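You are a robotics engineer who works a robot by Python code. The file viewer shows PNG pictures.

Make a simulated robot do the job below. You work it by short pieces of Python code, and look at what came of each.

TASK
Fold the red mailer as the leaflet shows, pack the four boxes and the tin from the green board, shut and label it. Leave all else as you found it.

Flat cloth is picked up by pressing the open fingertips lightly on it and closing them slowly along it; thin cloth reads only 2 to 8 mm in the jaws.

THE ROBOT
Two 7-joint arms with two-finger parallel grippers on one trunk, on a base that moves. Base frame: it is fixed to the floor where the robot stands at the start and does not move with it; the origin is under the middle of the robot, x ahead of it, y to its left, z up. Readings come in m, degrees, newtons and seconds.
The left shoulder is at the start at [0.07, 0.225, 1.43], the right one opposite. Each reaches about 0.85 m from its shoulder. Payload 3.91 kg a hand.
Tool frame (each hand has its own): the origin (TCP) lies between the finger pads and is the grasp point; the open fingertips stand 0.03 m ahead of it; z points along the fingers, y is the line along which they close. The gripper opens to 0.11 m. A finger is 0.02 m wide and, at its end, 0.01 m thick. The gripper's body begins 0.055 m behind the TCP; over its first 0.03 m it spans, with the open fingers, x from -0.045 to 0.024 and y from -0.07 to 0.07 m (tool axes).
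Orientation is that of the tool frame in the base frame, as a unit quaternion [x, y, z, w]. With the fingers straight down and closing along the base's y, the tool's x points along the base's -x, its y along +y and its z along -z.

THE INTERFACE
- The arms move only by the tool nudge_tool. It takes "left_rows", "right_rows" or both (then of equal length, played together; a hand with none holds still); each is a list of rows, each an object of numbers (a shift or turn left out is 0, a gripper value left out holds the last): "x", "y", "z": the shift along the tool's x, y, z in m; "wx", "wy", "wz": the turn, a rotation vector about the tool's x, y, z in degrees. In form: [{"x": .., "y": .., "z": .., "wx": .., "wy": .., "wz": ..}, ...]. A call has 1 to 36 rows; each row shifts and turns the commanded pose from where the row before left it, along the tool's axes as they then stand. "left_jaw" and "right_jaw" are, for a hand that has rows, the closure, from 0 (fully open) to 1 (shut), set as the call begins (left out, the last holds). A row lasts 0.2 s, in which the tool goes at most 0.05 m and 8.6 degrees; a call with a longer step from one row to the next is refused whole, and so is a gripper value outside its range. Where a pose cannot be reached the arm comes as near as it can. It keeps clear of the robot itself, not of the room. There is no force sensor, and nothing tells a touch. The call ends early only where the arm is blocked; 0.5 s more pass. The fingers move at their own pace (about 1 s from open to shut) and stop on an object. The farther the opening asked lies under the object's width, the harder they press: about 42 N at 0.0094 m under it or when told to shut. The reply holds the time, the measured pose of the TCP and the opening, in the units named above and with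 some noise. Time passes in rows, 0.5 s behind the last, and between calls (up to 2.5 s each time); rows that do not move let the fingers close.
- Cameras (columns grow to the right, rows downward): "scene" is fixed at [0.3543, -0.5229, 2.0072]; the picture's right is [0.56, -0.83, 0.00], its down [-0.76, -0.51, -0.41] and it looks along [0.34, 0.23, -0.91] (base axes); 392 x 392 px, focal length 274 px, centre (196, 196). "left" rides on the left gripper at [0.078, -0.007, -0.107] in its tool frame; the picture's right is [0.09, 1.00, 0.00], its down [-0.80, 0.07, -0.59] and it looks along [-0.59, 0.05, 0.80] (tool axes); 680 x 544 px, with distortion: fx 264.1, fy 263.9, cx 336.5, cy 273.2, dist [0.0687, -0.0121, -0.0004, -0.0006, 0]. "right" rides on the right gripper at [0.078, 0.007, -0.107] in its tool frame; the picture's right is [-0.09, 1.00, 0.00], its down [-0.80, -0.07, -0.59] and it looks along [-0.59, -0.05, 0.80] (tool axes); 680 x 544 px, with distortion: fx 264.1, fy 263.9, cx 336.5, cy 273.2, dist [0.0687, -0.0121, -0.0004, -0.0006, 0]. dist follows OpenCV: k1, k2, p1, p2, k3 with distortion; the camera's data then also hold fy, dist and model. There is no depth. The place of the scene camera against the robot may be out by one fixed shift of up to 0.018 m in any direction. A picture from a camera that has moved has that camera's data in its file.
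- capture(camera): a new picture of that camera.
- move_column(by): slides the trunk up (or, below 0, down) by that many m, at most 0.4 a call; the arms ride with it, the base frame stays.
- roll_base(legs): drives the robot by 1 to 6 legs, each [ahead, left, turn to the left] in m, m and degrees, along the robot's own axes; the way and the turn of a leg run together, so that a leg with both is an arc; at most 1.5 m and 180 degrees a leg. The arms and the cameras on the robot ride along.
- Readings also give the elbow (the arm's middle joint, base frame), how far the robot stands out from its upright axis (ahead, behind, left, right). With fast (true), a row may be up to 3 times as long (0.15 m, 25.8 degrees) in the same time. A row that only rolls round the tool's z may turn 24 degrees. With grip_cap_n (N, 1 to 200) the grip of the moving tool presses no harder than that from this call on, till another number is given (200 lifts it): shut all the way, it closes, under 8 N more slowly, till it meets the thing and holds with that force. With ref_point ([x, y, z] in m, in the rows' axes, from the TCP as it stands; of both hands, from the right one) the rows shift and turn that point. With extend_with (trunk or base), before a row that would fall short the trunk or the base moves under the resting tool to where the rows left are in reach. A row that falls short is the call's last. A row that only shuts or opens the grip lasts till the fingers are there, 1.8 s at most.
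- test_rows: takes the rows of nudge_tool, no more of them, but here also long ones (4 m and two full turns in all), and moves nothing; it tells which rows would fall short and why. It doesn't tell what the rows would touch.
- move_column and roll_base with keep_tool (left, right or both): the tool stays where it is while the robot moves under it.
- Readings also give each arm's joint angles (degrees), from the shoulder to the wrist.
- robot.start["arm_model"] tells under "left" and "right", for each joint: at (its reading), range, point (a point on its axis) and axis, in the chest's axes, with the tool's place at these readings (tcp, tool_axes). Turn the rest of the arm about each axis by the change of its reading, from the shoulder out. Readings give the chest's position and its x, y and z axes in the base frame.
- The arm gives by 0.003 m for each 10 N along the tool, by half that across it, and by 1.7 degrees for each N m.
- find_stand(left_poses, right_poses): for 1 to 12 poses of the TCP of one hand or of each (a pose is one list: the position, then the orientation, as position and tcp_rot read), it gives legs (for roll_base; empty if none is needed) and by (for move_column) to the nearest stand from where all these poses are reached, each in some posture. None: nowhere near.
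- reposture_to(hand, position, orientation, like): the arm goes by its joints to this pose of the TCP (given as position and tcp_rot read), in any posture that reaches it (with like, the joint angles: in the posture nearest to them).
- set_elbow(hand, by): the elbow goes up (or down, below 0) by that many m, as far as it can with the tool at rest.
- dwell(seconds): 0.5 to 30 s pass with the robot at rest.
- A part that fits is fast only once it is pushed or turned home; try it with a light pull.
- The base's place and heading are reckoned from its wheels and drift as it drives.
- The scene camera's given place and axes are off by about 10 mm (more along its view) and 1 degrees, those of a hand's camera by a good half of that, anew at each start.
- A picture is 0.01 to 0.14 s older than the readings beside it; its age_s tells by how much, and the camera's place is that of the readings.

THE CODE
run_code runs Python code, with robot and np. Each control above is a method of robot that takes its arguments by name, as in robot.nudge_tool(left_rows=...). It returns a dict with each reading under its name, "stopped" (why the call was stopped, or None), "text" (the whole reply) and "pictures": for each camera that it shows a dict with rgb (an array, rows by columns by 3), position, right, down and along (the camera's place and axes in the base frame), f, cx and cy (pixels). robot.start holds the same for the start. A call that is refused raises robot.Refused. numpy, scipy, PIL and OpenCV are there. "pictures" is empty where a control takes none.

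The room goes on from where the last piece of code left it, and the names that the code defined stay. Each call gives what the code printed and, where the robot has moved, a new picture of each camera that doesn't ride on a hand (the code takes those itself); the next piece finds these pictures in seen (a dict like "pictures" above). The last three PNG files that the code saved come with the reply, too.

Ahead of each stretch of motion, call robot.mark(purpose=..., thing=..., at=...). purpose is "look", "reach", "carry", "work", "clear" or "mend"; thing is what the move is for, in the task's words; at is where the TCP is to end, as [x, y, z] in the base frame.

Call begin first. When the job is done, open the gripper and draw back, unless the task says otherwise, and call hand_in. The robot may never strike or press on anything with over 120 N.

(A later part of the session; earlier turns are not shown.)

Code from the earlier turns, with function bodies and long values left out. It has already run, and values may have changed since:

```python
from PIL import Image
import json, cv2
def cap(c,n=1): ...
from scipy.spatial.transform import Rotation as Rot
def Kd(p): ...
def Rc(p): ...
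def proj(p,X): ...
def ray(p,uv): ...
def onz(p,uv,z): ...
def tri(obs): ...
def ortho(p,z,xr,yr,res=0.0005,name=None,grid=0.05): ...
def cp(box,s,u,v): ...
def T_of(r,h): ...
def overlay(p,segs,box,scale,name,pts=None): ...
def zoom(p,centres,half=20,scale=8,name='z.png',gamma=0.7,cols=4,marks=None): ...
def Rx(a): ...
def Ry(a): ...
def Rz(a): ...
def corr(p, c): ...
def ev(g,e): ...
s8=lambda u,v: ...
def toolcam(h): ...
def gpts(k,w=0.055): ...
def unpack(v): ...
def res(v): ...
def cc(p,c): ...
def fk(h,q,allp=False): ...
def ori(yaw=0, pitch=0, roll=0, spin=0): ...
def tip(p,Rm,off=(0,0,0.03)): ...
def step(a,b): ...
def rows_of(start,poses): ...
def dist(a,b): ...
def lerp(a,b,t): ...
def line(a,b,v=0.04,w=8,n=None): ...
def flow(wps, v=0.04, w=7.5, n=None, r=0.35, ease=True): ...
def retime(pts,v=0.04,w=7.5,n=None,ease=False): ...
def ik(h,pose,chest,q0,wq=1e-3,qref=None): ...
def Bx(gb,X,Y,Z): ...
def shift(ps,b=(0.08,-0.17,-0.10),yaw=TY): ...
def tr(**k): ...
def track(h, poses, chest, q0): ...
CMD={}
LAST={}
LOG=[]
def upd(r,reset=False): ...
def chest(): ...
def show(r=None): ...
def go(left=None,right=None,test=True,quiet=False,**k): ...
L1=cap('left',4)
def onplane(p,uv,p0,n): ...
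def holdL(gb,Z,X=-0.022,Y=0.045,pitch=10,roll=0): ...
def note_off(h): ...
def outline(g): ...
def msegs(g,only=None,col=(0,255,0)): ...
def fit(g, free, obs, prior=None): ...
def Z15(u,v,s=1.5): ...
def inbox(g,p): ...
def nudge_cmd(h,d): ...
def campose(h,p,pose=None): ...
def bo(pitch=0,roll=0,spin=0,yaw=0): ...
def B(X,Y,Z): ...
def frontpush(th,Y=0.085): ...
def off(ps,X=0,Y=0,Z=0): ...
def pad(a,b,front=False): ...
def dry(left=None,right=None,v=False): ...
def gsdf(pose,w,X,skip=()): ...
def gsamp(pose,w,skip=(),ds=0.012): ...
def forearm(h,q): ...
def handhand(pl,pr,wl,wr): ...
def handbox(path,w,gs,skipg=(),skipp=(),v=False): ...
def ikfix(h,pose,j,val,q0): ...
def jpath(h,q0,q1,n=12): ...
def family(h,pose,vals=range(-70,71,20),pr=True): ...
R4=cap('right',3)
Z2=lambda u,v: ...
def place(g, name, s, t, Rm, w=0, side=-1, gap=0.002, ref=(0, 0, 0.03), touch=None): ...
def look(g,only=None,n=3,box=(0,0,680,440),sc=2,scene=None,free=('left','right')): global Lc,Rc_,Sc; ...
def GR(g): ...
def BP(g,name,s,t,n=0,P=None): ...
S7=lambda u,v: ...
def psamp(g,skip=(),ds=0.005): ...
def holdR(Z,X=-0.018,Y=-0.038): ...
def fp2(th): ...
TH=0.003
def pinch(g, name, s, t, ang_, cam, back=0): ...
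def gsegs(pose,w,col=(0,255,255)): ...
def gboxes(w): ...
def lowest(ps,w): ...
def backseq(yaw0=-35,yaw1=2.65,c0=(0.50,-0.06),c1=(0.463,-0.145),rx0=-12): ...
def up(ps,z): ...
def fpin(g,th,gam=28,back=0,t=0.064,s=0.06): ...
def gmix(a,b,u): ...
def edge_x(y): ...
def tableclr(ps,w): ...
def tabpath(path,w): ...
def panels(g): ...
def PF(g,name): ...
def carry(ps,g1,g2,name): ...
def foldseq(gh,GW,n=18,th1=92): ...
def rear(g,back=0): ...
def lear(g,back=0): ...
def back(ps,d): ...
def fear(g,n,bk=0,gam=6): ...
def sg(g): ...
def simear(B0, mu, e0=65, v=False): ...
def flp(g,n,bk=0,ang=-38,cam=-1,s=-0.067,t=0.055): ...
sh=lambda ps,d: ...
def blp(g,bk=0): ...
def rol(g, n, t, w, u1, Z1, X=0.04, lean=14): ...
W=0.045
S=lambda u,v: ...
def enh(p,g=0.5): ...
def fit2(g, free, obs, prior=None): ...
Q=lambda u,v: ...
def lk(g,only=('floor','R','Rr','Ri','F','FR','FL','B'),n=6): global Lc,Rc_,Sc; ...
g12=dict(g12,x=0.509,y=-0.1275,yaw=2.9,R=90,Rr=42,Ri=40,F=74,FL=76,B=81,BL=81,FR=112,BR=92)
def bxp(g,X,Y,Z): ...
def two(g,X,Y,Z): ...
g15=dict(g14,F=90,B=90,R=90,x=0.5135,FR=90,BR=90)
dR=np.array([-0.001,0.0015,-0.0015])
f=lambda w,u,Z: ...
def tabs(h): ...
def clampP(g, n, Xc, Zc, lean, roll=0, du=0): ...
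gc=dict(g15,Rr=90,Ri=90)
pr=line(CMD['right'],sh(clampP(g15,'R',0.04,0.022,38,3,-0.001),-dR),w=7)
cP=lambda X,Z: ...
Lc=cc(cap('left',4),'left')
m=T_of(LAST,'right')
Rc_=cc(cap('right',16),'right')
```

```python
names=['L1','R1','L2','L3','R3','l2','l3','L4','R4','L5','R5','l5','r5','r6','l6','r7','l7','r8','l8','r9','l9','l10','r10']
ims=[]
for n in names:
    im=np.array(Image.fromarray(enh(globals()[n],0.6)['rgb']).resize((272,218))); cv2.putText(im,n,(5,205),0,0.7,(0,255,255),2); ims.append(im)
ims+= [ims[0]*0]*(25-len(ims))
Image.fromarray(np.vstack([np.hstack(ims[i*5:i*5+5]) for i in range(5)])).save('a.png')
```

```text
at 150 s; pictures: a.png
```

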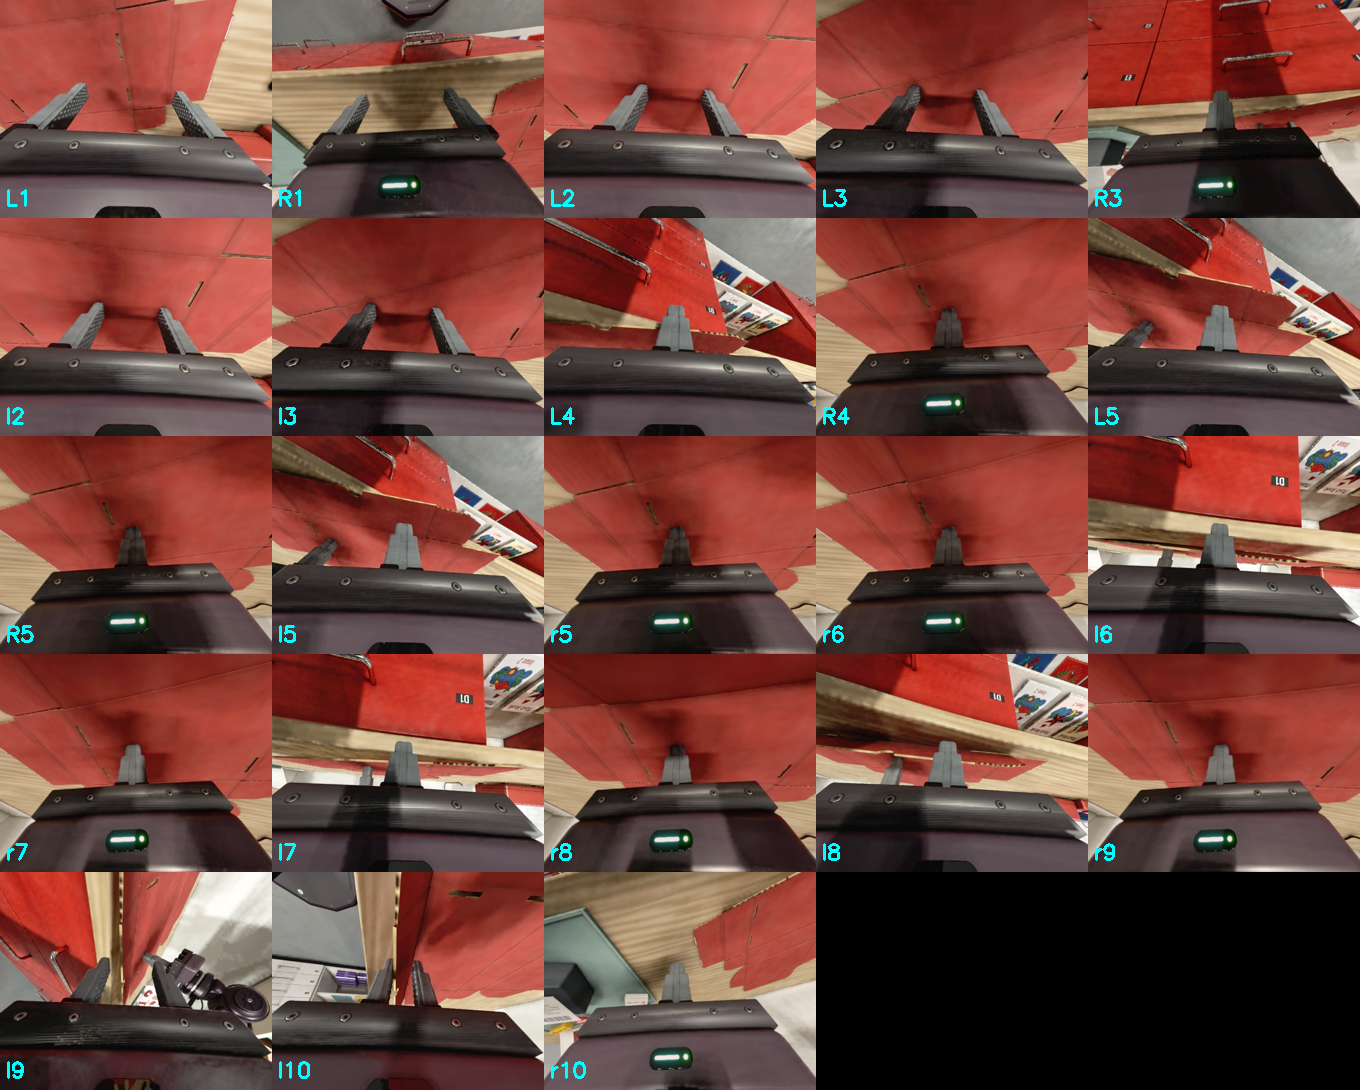

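```python
def orth_at(p,uv,z,hx,hy,res,name):
    c=onz(p,np.array(uv,float),z)[0]; print(c)
    return ortho(p,z,(c[0]-hx,c[0]+hx),(c[1]-hy,c[1]+hy),res,name,grid=0)
im=orth_at(cc(L1,'left'),(300,115),0.863,0.05,0.05,0.0001,None); im=np.clip((im.astype(float)-im.mean((0,1)))*3+128,0,255).astype(np.uint8); Image.fromarray(im).save('a.png')
im=orth_at(cc(R4,'right'),(270,195),0.863,0.05,0.05,0.0001,None); im=np.clip((im.astype(float)-im.mean((0,1)))*3+128,0,255).astype(np.uint8); Image.fromarray(im).save('b.png')
```

```text
[0.473 0.24  0.863]
[ 0.546 -0.166  0.863]
at 150 s; pictures: a.png, b.png
```

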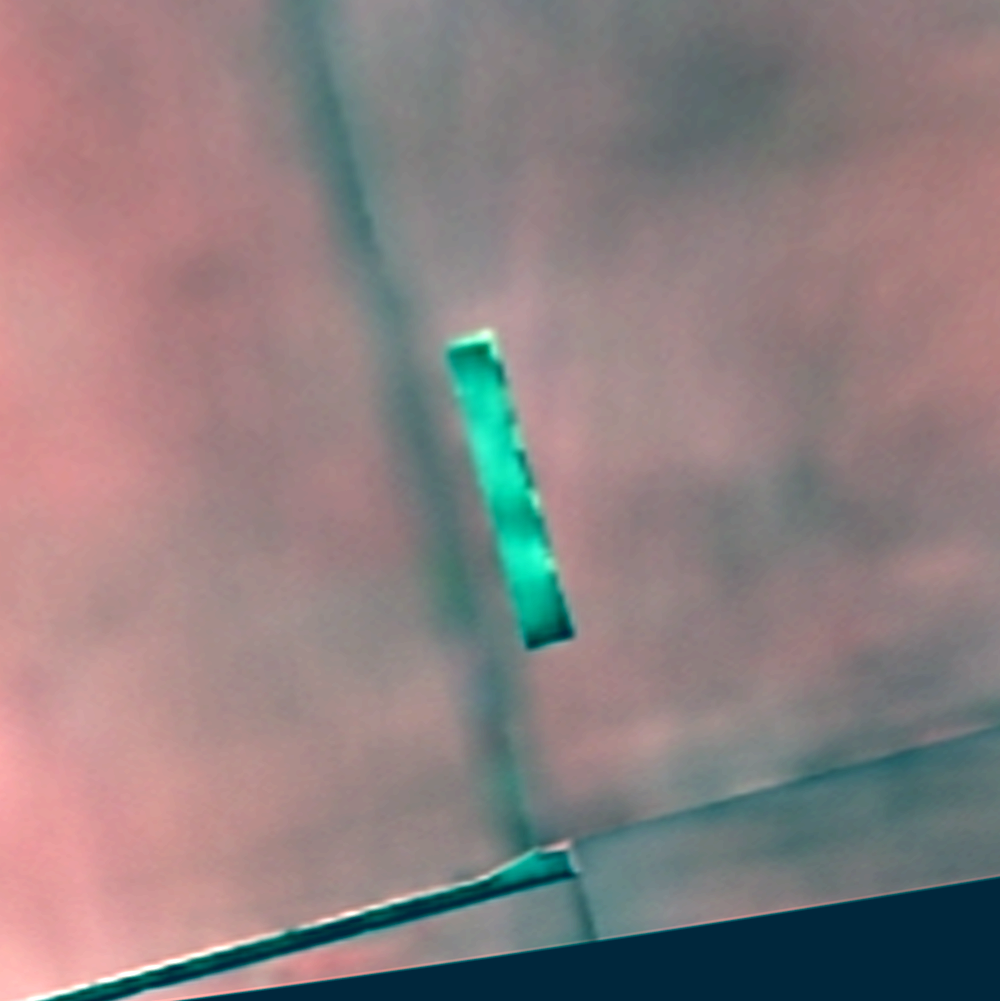

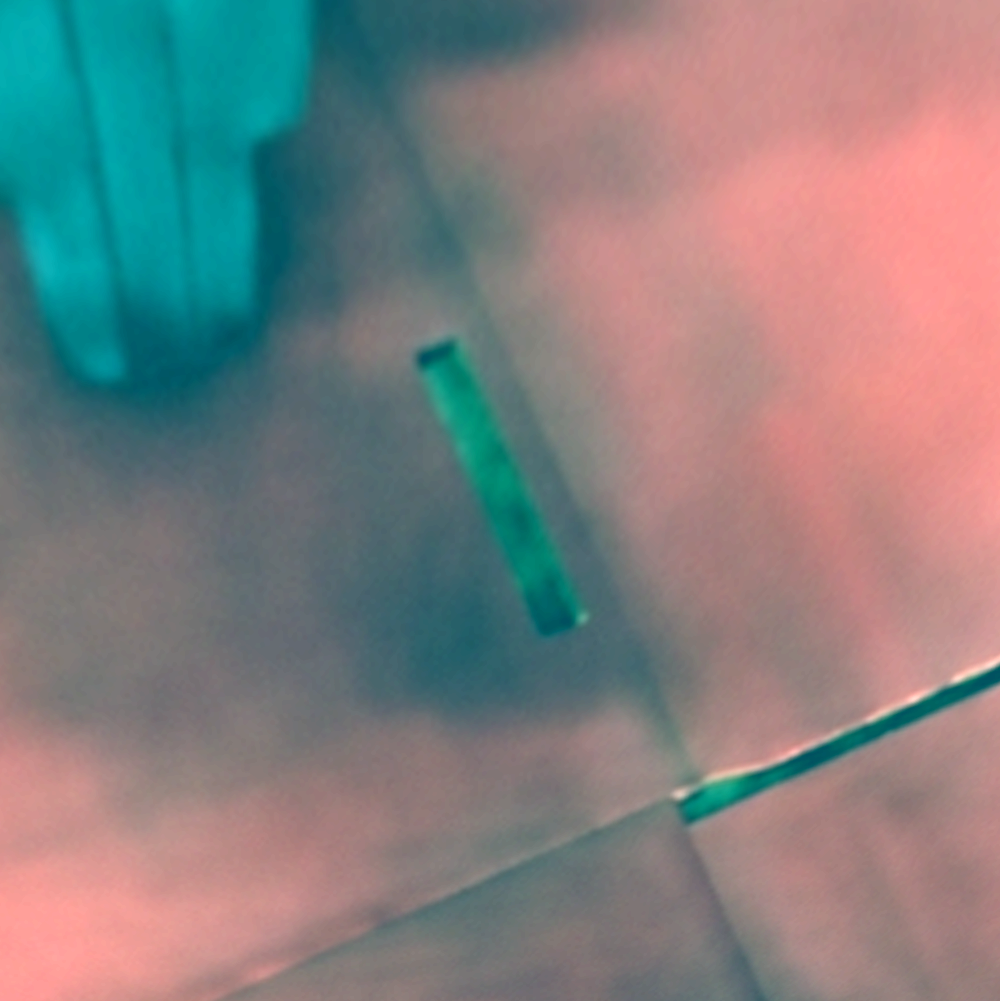

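```python
cP=lambda X,Z,r=1: sh(clampP(g15,'R',X,Z,38,r,-0.001),-dR)
go(None,[cP(0.044,-0.005,2),cP(0.044,-0.005,1),cP(0.044,-0.006,1),cP(0.044,-0.007,1),cP(0.044,-0.008,1)],right_jaw=1,grip_cap_n=11)
def rimv():
    global Rc_
    Rc_=cc(cap('right',12),'right'); overlay(enh(Rc_,0.45),[],(200,220,400,350),6,'b.png')
    m=T_of(LAST,'right'); print(inbox(g15,m[0]+m[1]@[0.024,0,-0.055]),inbox(g15,m[0]+m[1]@[0.0093,0,0.03]))
rimv()
```

```text
EXTRA ["right joints allow a turn about the tool's z of: [180.0, -340.0]"]
left pos [ 0.506 -0.006  0.954] meas-cmd mm [-0.3 -1.   6.5] deg [ 0.3  0.2 -0.1] w 0.0727 q [ 66  33 -97  88 -68 -19  52]
right pos [ 0.54  -0.232  0.901] meas-cmd mm [-1.7  3.2 21. ] deg [ 0.7  0.1 -0.4] w 0.0086 q [ 40  34 -96  92   1 -60  96]
t 151.3 stopped None base [0.0785, -0.167, 2.9] chest [0.0767, -0.1694, 1.4309]
[-0.028 -0.113  0.067] [ 0.036 -0.114  0.009]
at 151 s; pictures: scene, b.png
```

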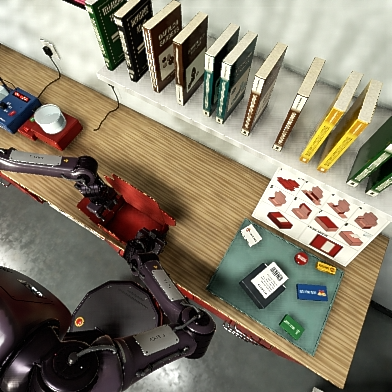

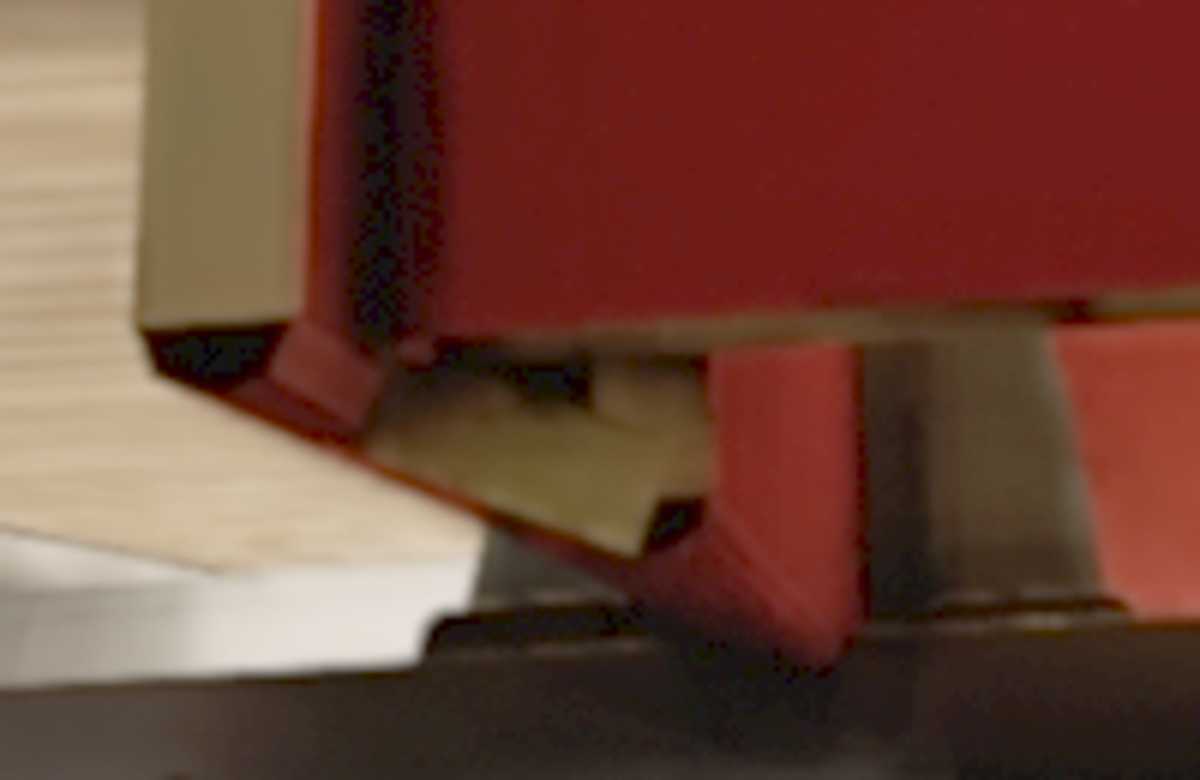

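```python
cP=lambda X,Z,r=0.3,du=-0.003: sh(clampP(g15,'R',X,Z,38,r,du),-dR)
go(None,[cP(0.043,0.0,0.8,-0.0015),cP(0.042,0.007,0.5,-0.0025),cP(0.041,0.011)],quiet=True)
go(None,[CMD['right']],right_jaw=1-0.0102/0.11,grip_cap_n=30)
rimv()
```

```text
EXTRA ["right joints allow a turn about the tool's z of: [180.0, -350.0]"]
EXTRA ["right joints allow a turn about the tool's z of: [180.0, -350.0]"]
left pos [ 0.506 -0.006  0.954] meas-cmd mm [ 0.  -1.   6.3] deg [ 0.2  0.5 -0.1] w 0.0728 q [ 66  34 -97  89 -69 -19  52]
right pos [ 0.54  -0.231  0.902] meas-cmd mm [1.  1.2 3.3] deg [ 0.1  0.4 -0.1] w 0.0105 q [ 40  34 -96  93   2 -60  95]
t 153.3 stopped None base [0.0785, -0.167, 2.9] chest [0.081, -0.1686, 1.4307]
[-0.028 -0.113  0.068] [ 0.035 -0.113  0.01 ]
at 153 s; pictures: scene, b.png
```

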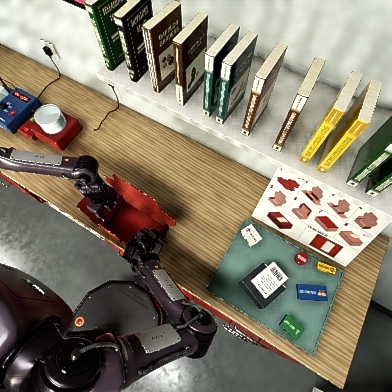

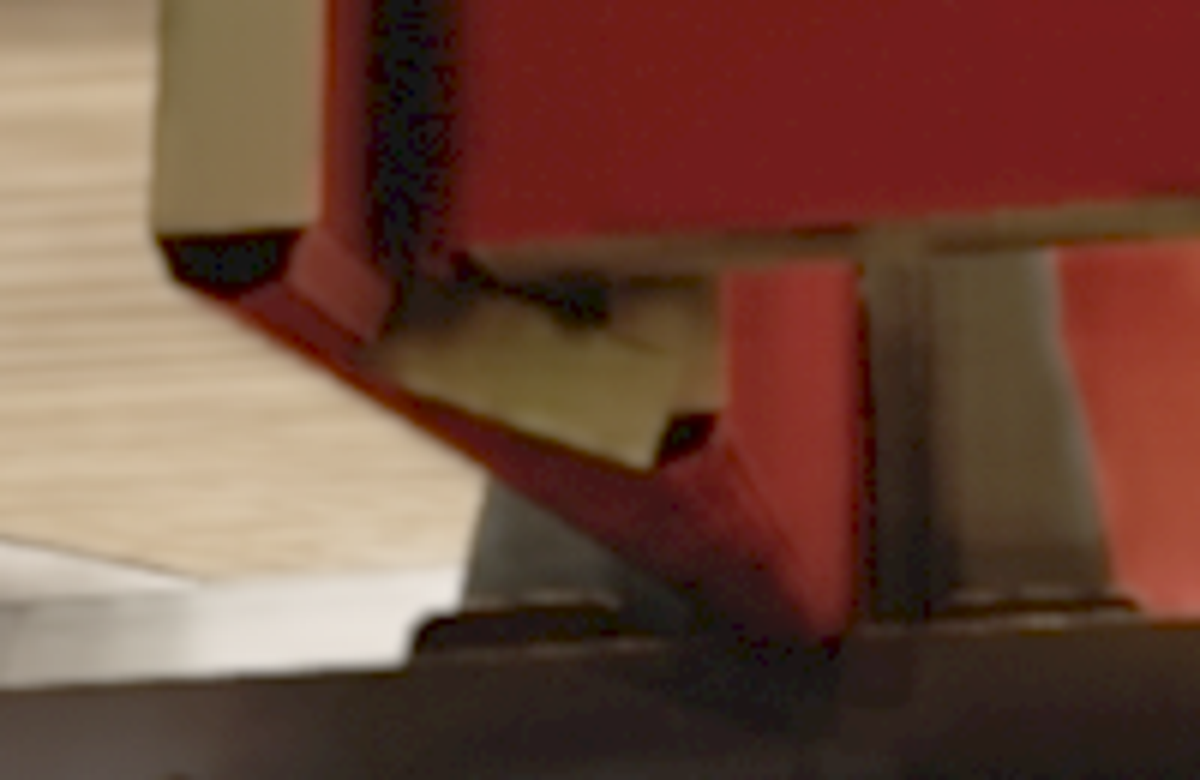

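```python
go(None,[cP(0.042,0.007),cP(0.043,0.002),cP(0.044,-0.003),cP(0.044,-0.006)])
rimv()
```

```text
EXTRA ["right joints allow a turn about the tool's z of: [180.0, -340.0]"]
left pos [ 0.506 -0.006  0.954] meas-cmd mm [-0.2 -1.   6.4] deg [ 0.2  0.2 -0.1] w 0.0727 q [ 66  33 -97  88 -69 -19  52]
right pos [ 0.54  -0.232  0.899] meas-cmd mm [-1.8  1.1 16.6] deg [ 0.5  1.2 -0.1] w 0.0108 q [ 39  34 -94  92  -1 -59  96]
t 154.5 stopped None base [0.0784, -0.1671, 2.8] chest [0.0768, -0.1704, 1.4305]
[-0.027 -0.113  0.065] [ 0.035 -0.113  0.006]
at 155 s; pictures: scene, b.png
```

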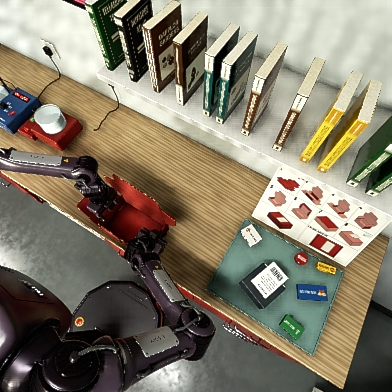

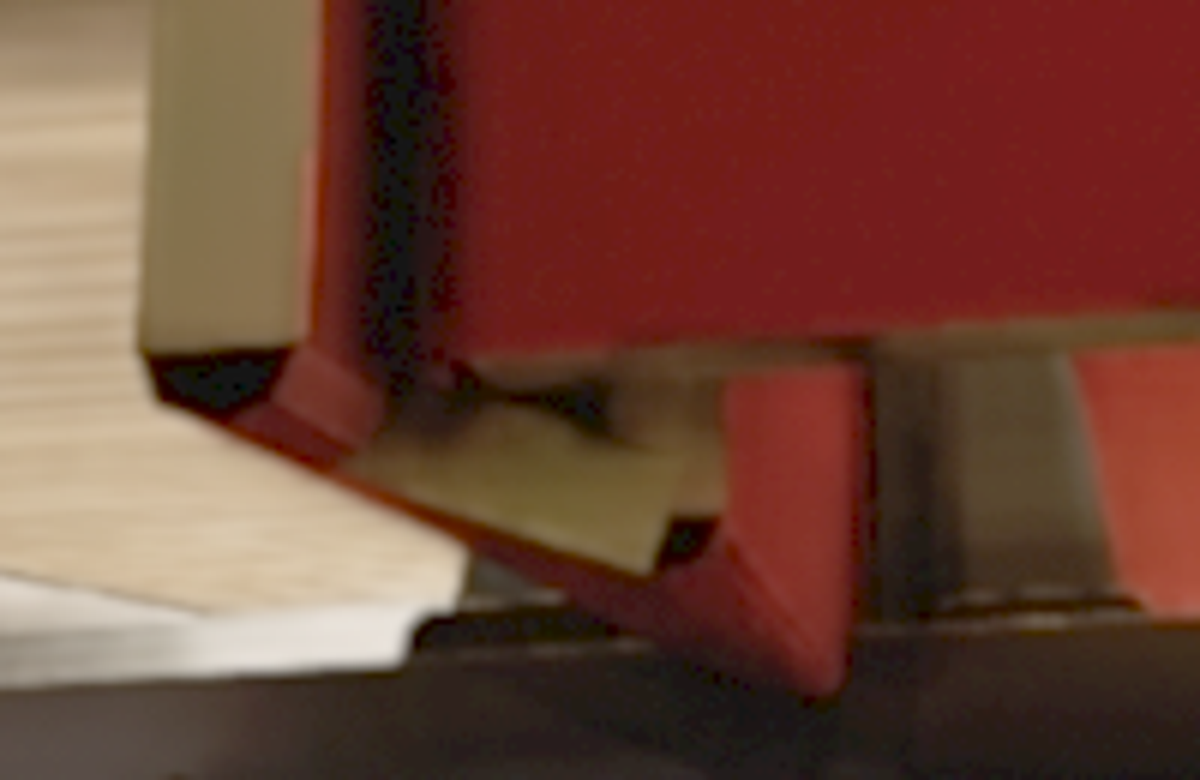

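```python
go(None,[cP(0.043,0.001),cP(0.042,0.008)],quiet=True)
go(None,[CMD['right']],right_jaw=1-0.0091/0.11,grip_cap_n=30)
go(None,[cP(0.042,0.004),cP(0.043,-0.001),cP(0.044,-0.005),cP(0.044,-0.008)])
rimv()
```

```text
EXTRA ["right joints allow a turn about the tool's z of: [180.0, -340.0]"]
EXTRA ["right joints allow a turn about the tool's z of: [180.0, -340.0]"]
left pos [ 0.506 -0.006  0.954] meas-cmd mm [-0.1 -1.   6.3] deg [ 0.4  0.6 -0.2] w 0.0728 q [ 66  34 -97  88 -69 -19  52]
right pos [ 0.539 -0.233  0.9  ] meas-cmd mm [-0.4 -0.6  4.3] deg [ 0.2  1.2 -0.2] w 0.0088 q [ 39  34 -94  93   0 -60  95]
t 155.9 stopped None base [0.0785, -0.167, 2.9] chest [0.0809, -0.1691, 1.4304]
EXTRA ["right joints allow a turn about the tool's z of: [180.0, -340.0]"]
left pos [ 0.506 -0.006  0.954] meas-cmd mm [-0.2 -1.   6.4] deg [ 0.3  0.2 -0.1] w 0.0727 q [ 66  33 -97  88 -69 -19  52]
right pos [ 0.54  -0.232  0.898] meas-cmd mm [-2.2  0.8 17.5] deg [ 0.6  1.9 -0. ] w 0.0102 q [ 39  34 -93  92  -3 -58  97]
t 157.7 stopped None base [0.0785, -0.167, 2.9] chest [0.0772, -0.17, 1.4302]
[-0.027 -0.114  0.065] [ 0.035 -0.113  0.005]
at 158 s; pictures: scene, b.png
```

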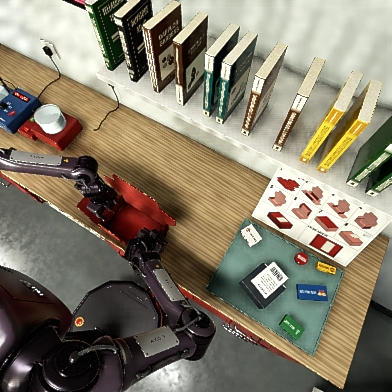

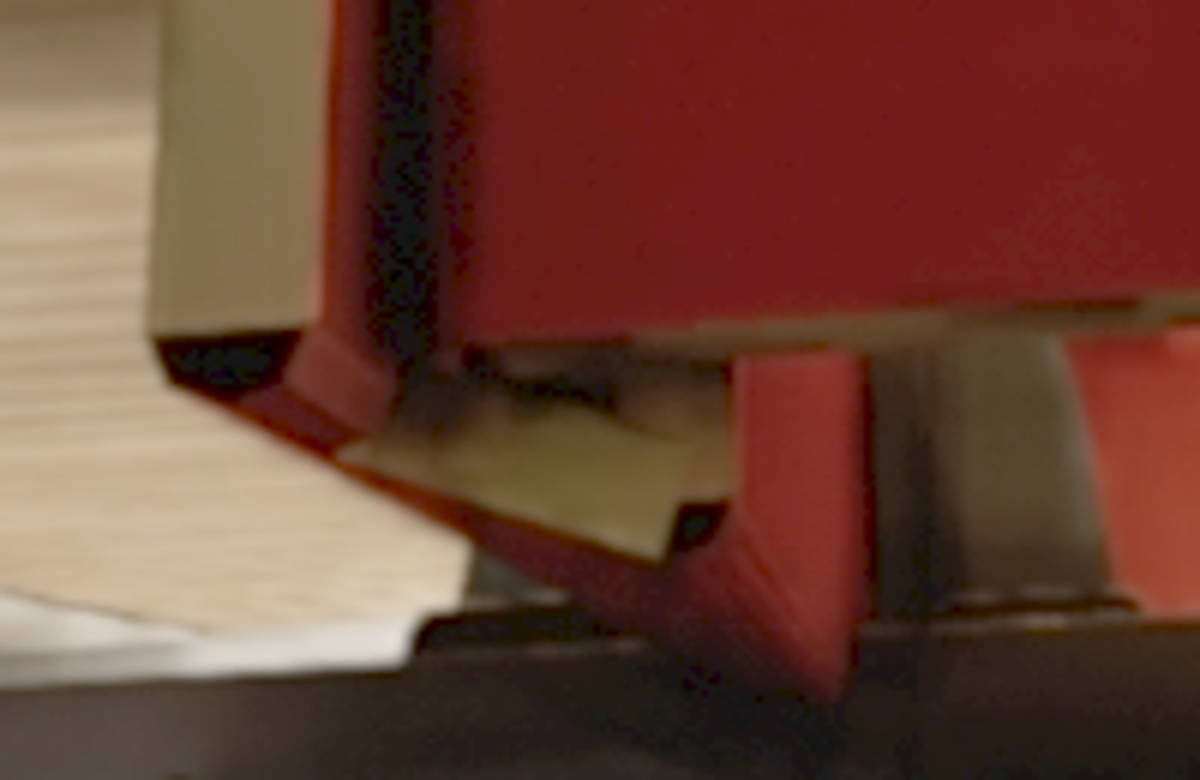

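```python
import ast
def logpose(t,h):
    for L_ in LOG:
        d=dict(l.split(': ',1) for l in L_.split('\n') if ': ' in l)
        if abs(float(d['clock'])-t)<0.06: return (np.array(ast.literal_eval(d[h+'_position'])),Rot.from_quat(ast.literal_eval(d[h+'_tcp_rot'])).as_matrix())
cur=T_of(LAST,'right')
def camat(ps,ref=Rc_,cur=cur):
    D=ps[1]@cur[1].T; q=dict(ref); q['position']=ps[0]+D@(ref['position']-cur[0])
    for k in ('right','down','along'): q[k]=D@ref[k]
    return q
c1=camat(logpose(126.8,'right')); Q=lambda u,v: cp((180,0,540,300),3.5,u,v)
obs=[(c1,'R','bo',0,-TH,*Q(382,765)),(c1,'R','bo','H',-TH,*Q(487,952)),(c1,'R',None,0,-TH,*Q(180,0)),(c1,'R',None,'H',-TH,*Q(330,50)),(c1,'R',None,'H',-TH,*Q(440,700)),
(c1,'Ri',None,0,-TH,*Q(425,100)),(c1,'Ri',None,0,-TH,*Q(497,720)),(c1,'Ri','bi','hi',-TH,*Q(862,868)),(c1,'Ri',None,'hi',-TH,*Q(1088,200)),(c1,'Ri',None,'hi',-TH,*Q(968,570))]
ga=fit2(dict(g12,Rr=40,Ri=38),['x','y','yaw','R','Rr','Ri'],obs,prior={'x':0.002,'R':1,'Rr':3})
o,M=PF(ga,'Ri')
for q in ((1120,152),(942,662),(902,787),(1088,200),(968,570),(862,868)):
    X=onplane(c1,Q(*q),o-TH*M[:,2],M[:,2]); print(q,M.T@(np.ravel(X)-o))
c2=camat(logpose(139.1,'right'))
cb=inbox(g15,c2['position']); print('cam',cb)
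for uv in ((328.8,63.8),(337.5,185.8),(340.3,217.0),(379.5,237.5)):
    print(uv,[inbox(g15,onz(c2,np.array(uv),g15['z']+z)[0]).round(4) for z in (-0.001,0.002)])
```

```text
{'x': 0.5101, 'y': -0.1222, 'yaw': 2.6232, 'R': 92.2341, 'Rr': 41.7076, 'Ri': 36.6722} res [-0.9 -3.7  0.6  1.3  0.6 -0.5  1.2 -0.1  0.8  1.2  2.5 -1.1 -1.2  0.5  2.2  0.6]
(1120, 152) [-0.03   0.067 -0.003]
(942, 662) [ 0.026  0.066 -0.003]
(902, 787) [ 0.05   0.067 -0.003]
(1088, 200) [-0.027  0.066 -0.003]
(968, 570) [ 0.011  0.066 -0.003]
(862, 868) [ 0.069  0.064 -0.003]
cam [-0.063 -0.106  0.143]
(328.8, 63.8) [array([-0.029, -0.109, -0.001]), array([-0.029, -0.109,  0.002])]
(337.5, 185.8) [array([ 0.03 , -0.109, -0.001]), array([ 0.028, -0.109,  0.002])]
(340.3, 217.0) [array([ 0.054, -0.109, -0.001]), array([ 0.051, -0.109,  0.002])]
(379.5, 237.5) [array([ 0.075, -0.081, -0.001]), array([ 0.073, -0.082,  0.002])]
at 158 s; pictures: none, as the robot has not moved
```

```python
ps=[robot.capture(camera='right')['pictures']['right']['rgb'].astype(float) for i in range(40)]
av=np.mean(ps,0); sub=av[255:335,215:355]
im=cv2.resize(sub,None,fx=9,fy=9,interpolation=cv2.INTER_CUBIC); Image.fromarray((255*np.clip(im/110,0,1)**0.5).astype(np.uint8)).save('b.png')
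Lc=cc(cap('left',10),'left'); overlay(enh(Lc,0.55),[],(160,160,510,290),4,'a.png')
```

```text
at 158 s; pictures: b.png, a.png
```

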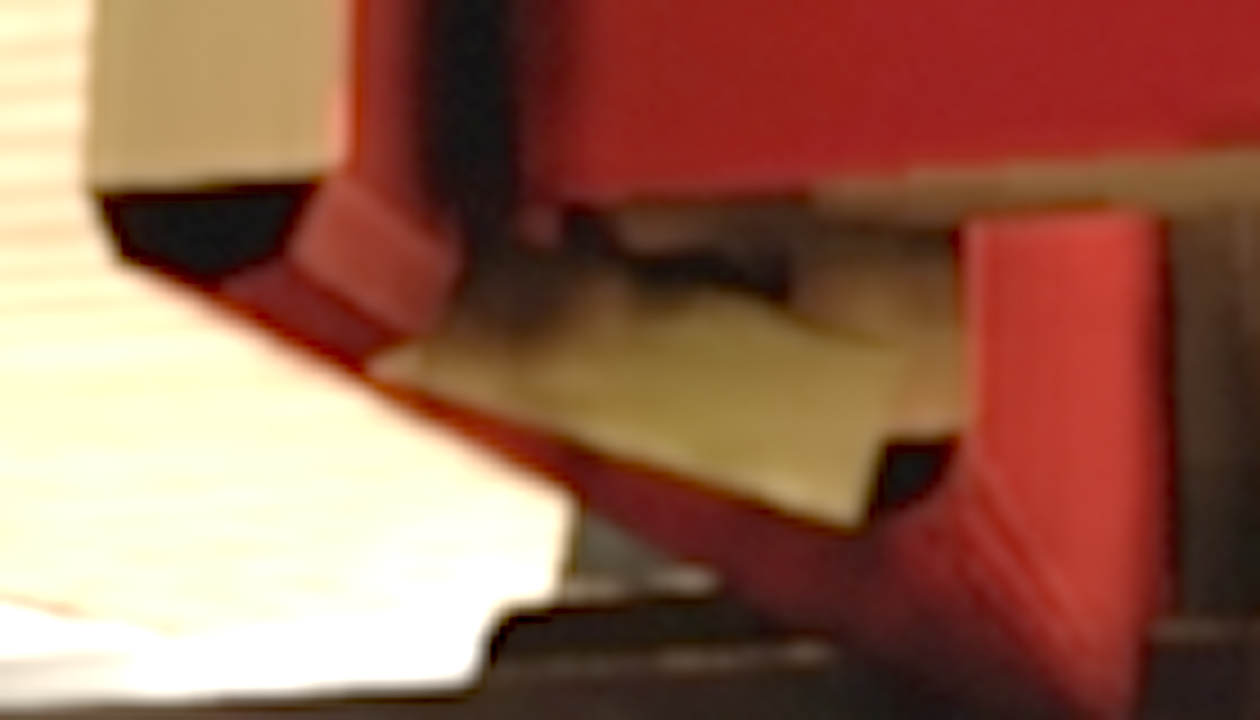

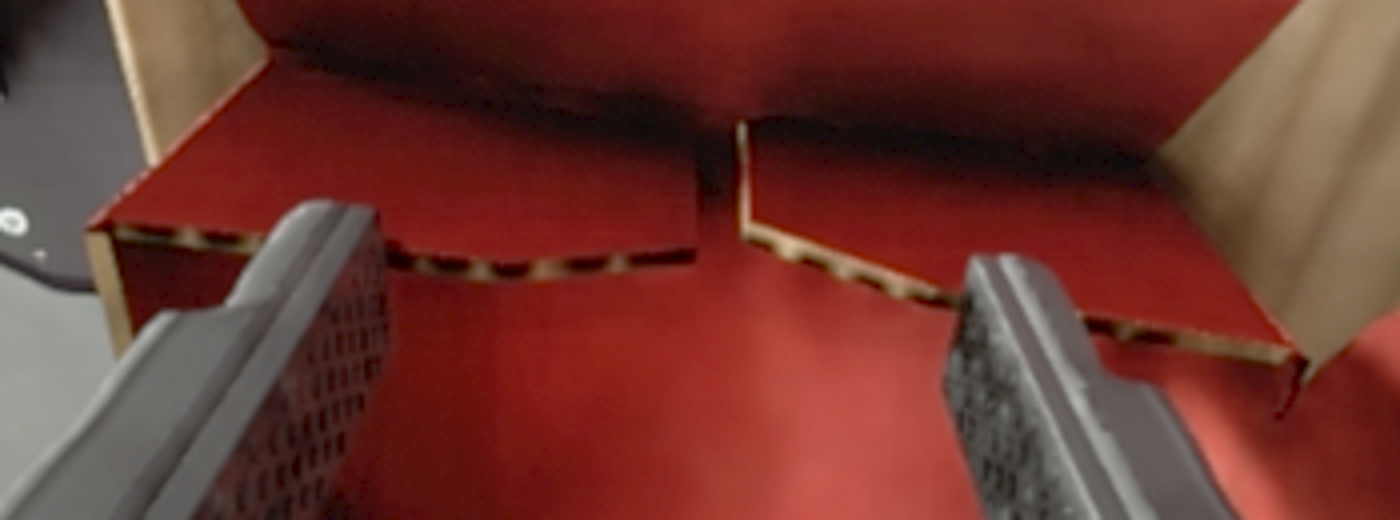

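```python
go(None,[cP(0.043,0.001),cP(0.042,0.009,0.6)],quiet=True)
go(None,[cP(0.042,0.009,r,-0.002) for r in (1.5,2.5,3.5,4.3)]+[cP(0.042,0.009,4.3,-0.002)])
rimv()
```

```text
EXTRA ["right joints allow a turn about the tool's z of: [180.0, -340.0]"]
EXTRA ["right joints allow a turn about the tool's z of: [180.0, -350.0]"]
left pos [ 0.506 -0.006  0.954] meas-cmd mm [ 0.  -0.9  6.2] deg [ 0.2  0.5 -0.1] w 0.0728 q [ 66  34 -97  89 -69 -19  52]
right pos [ 0.54  -0.233  0.902] meas-cmd mm [-0.1  3.3  4.6] deg [1.3 1.  0.7] w 0.011 q [ 40  34 -95  93  -1 -62  94]
t 159.5 stopped None base [0.0785, -0.167, 2.9] chest [0.0814, -0.1675, 1.4298]
[-0.028 -0.113  0.068] [ 0.035 -0.115  0.009]
at 160 s; pictures: scene, b.png
```

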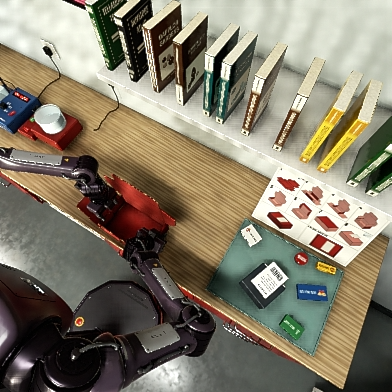

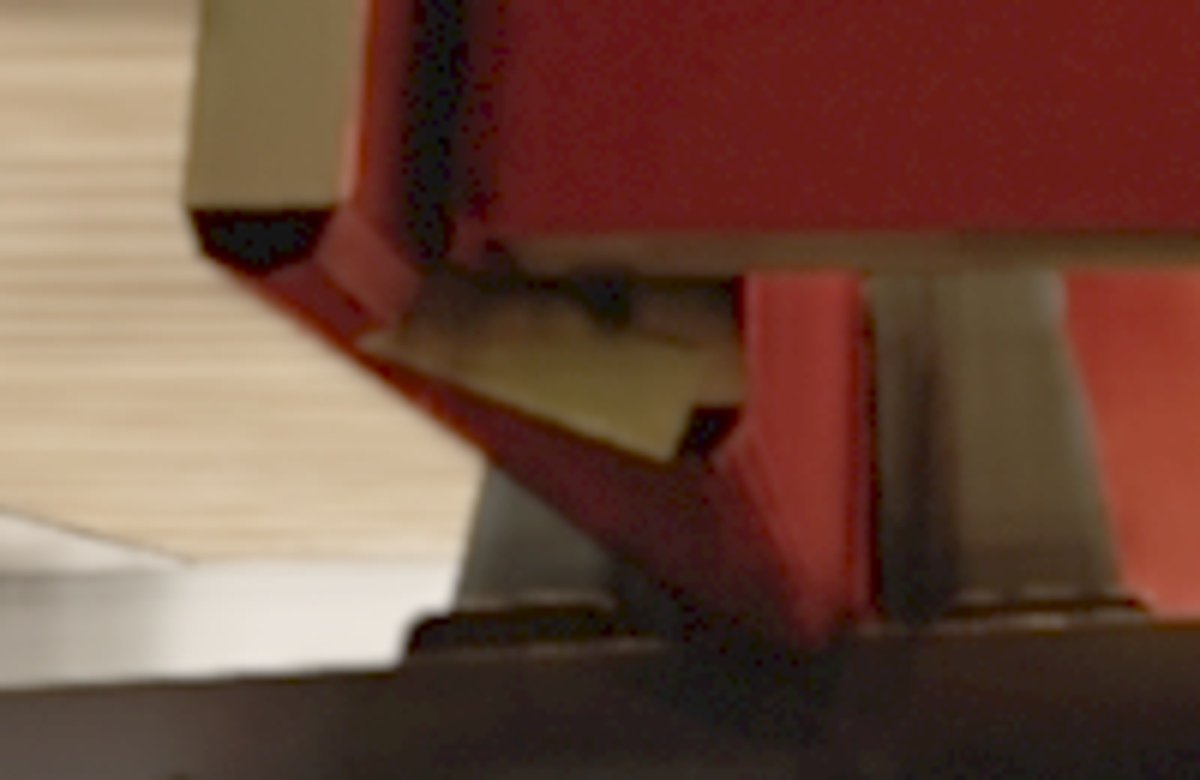

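```python
go(None,[cP(x,z,4.3,-0.002) for x,z in ((0.042,0.005),(0.043,0.0),(0.044,-0.005),(0.0445,-0.009),(0.045,-0.011))])
rimv()
```

```text
EXTRA ["right joints allow a turn about the tool's z of: [180.0, -340.0]"]
left pos [ 0.506 -0.006  0.954] meas-cmd mm [-0.3 -0.9  6.5] deg [ 0.2  0.2 -0.1] w 0.0728 q [ 66  33 -97  88 -68 -19  52]
right pos [ 0.539 -0.233  0.899] meas-cmd mm [-3.4  4.9 22.4] deg [1.6 1.3 0.5] w 0.0106 q [ 39  33 -94  91  -2 -61  94]
t 160.7 stopped None base [0.0784, -0.1671, 2.8] chest [0.0766, -0.1686, 1.4309]
[-0.028 -0.113  0.066] [ 0.035 -0.115  0.007]
at 161 s; pictures: scene, b.png
```

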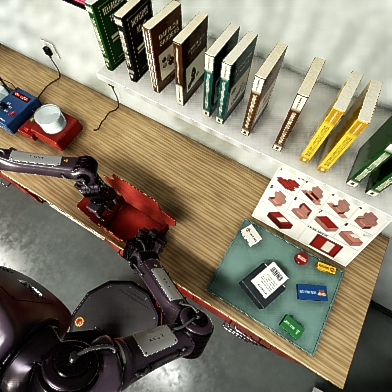

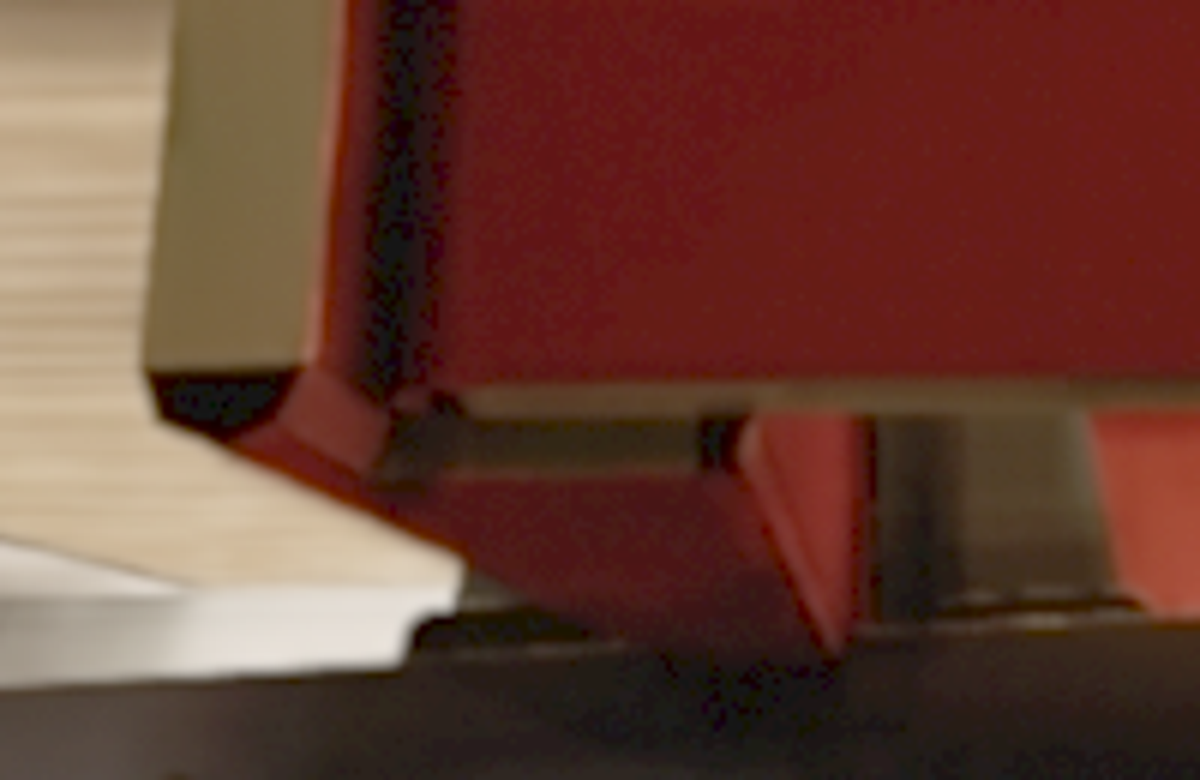

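```python
Lc=cc(cap('left',6),'left')
obs=[(Lc,'L','-bo',0,0,*Z2(455,346)),(Lc,'L','bo',0,0,*Z2(903,395)),(Lc,'L','-bo','H',0,*Z2(341,124)),(Lc,'L','bo','H',0,*Z2(1051,230))]
g16=fit2(dict(g15,Rr=90,Ri=90,bi=0.069),['x','y','yaw','L'],obs,prior={'yaw':0.4})
g16=dict(g16,FL=85,BL=85)
a=CMD['left']; s0=rol(g16,'L',26,W,0.134,0.029,X=0.036,lean=22)
m1=up(a,0.05); m2=lerp(m1,s0,0.55); m2=(m2[0]+np.array([0,0.045,0.03]),m2[1]); m3=sh(s0,(0,0.012,0.006))
pl=flow([a,m1,m2,m3,s0],v=0.04,w=8.2); print(len(pl)); handbox(pl[1:],0.06,g16,v=True)
ln=lambda t: 22+ (t-26)/64*10
pA=flow([s0,rol(g16,'L',26,W,0.055,0.036,0.036,22),rol(g16,'L',28,W,0.003,0.052,0.036,22)],v=0.02,w=6)
pB=[rol(g16,'L',t,W,0.0,0.052,0.036,ln(t)) for t in (34,41,48,55,62,69,76,83,90)]+[rol(g16,'L',90,W,0,z,0.036,l) for z,l in ((0.044,34),(0.036,36),(0.032,38))]
handbox(pA+pB,W,dict(g16,L=90),skipp=('L','Lr','Li','FL','BL')); dry(pl+pA+pB,None,v=True); handhand(pl+pA+pB,None,W,0.01)
```

```text
{'x': 0.5139, 'y': -0.1186, 'yaw': 0.7533, 'L': 36.3251} res [-2.8  0.5 -1.3  2.5 -0.1  0.7  2.8 -1.1 -0.3]
17
   (0.02, 0, 'body', 'T', 0.127, 'fin')
   (0.012, 1, 'body', 'DL', 0.127, 'fin')
   (0.005, 2, 'body', 'DL', 0.124, 'fin')
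   (0.003, 3, 'body', 'DL', 0.119, 'fin')
   (0.021, 4, 'tip', 'Li', 0.115, 'fin')
   (0.01, 5, 'tip', 'Li', 0.11, 'fin')
   (-0.0, 6, 'tip', 'Li', 0.105, 'fin')
   (0.002, 7, 'tip', 'Li', 0.098, 'fin')
   (0.008, 8, 'tip', 'Li', 0.09, 'fin')
   (0.019, 9, 'tip', 'Li', 0.081, 'fin')
   (0.022, 10, 'tip', 'Li', 0.071, 'fin')
   (0.016, 11, 'tip', 'Li', 0.06, 'fin')
   (0.01, 12, 'tip', 'Li', 0.05, 'fin')
   (0.006, 13, 'tip', 'Li', 0.04, 'fin')
   (0.007, 14, 'tip', 'Li', 0.03, 'fin')
   (-0.002, 15, 'tip', 'Li', 0.023, 'fin')
box (-0.002, 15, 'tip', 'Li') table (0.023, 15, 'fin')
box (0.024, 19, 'cam', 'F') table (0.031, 0, 'fin')
every row is in reach
left 37 end [ 27.  42. -77.  98.   3. -53.  76.   0.] min [ 15.  34. -96.  49. -72. -57.  53.   0.] max [ 68.  56. -46. 101.   3.  52. 100.   0.]
[[ 67.  34. -96.  89. -70. -18.  53.   0.]
 [ 68.  38. -94.  92. -72. -14.  55.   0.]
 [ 67.  43. -91.  91. -70.  -9.  55.   0.]
 [ 65.  46. -89.  89. -68.  -4.  56.   0.]
 [ 63.  49. -87.  87. -66.   2.  56.   0.]
 [ 61.  52. -86.  84. -64.   7.  57.   0.]
 [ 59.  54. -84.  81. -63.  13.  58.   0.]
 [ 57.  55. -82.  78. -61.  19.  60.   0.]
 [ 55.  56. -81.  74. -59.  25.  62.   0.]
 [ 52.  56. -79.  71. -57.  30.  65.   0.]
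 [ 49.  56. -77.  67. -55.  35.  68.   0.]
 [ 46.  56. -75.  63. -53.  39.  72.   0.]
 [ 42.  55. -72.  60. -50.  43.  76.   0.]
 [ 38.  53. -68.  56. -47.  47.  80.   0.]
 [ 34.  52. -64.  53. -45.  50.  85.   0.]
 [ 30.  49. -59.  49. -43.  52.  89.   0.]
 [ 29.  48. -58.  49. -42.  51.  90.   0.]
 [ 27.  48. -56.  52. -41.  49.  90.   0.]
 [ 24.  48. -53.  56. -40.  45.  92.   0.]
 [ 22.  48. -51.  60. -39.  42.  93.   0.]
 [ 21.  48. -49.  63. -38.  39.  94.   0.]
 [ 19.  47. -48.  67. -37.  35.  96.   0.]
 [ 18.  47. -47.  71. -36.  32.  97.   0.]
 [ 17.  47. -46.  74. -35.  28.  98.   0.]
 [ 17.  47. -46.  76. -35.  26.  99.   0.]
 [ 15.  48. -46.  82. -33.  17. 100.   0.]
 [ 15.  49. -46.  87. -32.   8. 100.   0.]
 [ 15.  50. -47.  92. -31.  -2. 100.   0.]
 [ 16.  49. -49.  95. -30. -12.  99.   0.]
 [ 17.  48. -51.  98. -29. -22.  97.   0.]
 [ 18.  47. -53.  99. -28. -31.  95.   0.]
 [ 20.  45. -56. 100. -26. -41.  92.   0.]
 [ 21.  43. -59. 101. -23. -49.  88.   0.]
 [ 24.  41. -64. 100. -18. -57.  84.   0.]
 [ 25.  41. -69.  99. -10. -56.  81.   0.]
 [ 26.  41. -73.  98.  -3. -55.  78.   0.]
 [ 27.  42. -77.  98.   3. -53.  76.   0.]]
hands (np.float64(0.101), 34, 'body', 'body')
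at 161 s; pictures: scene
```

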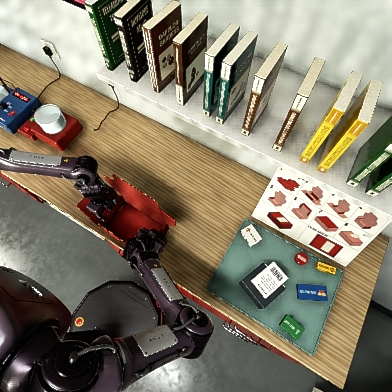

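```python
import inspect
lk(None)
```

```text
at 161 s; pictures: a.png, b.png, s.png
```

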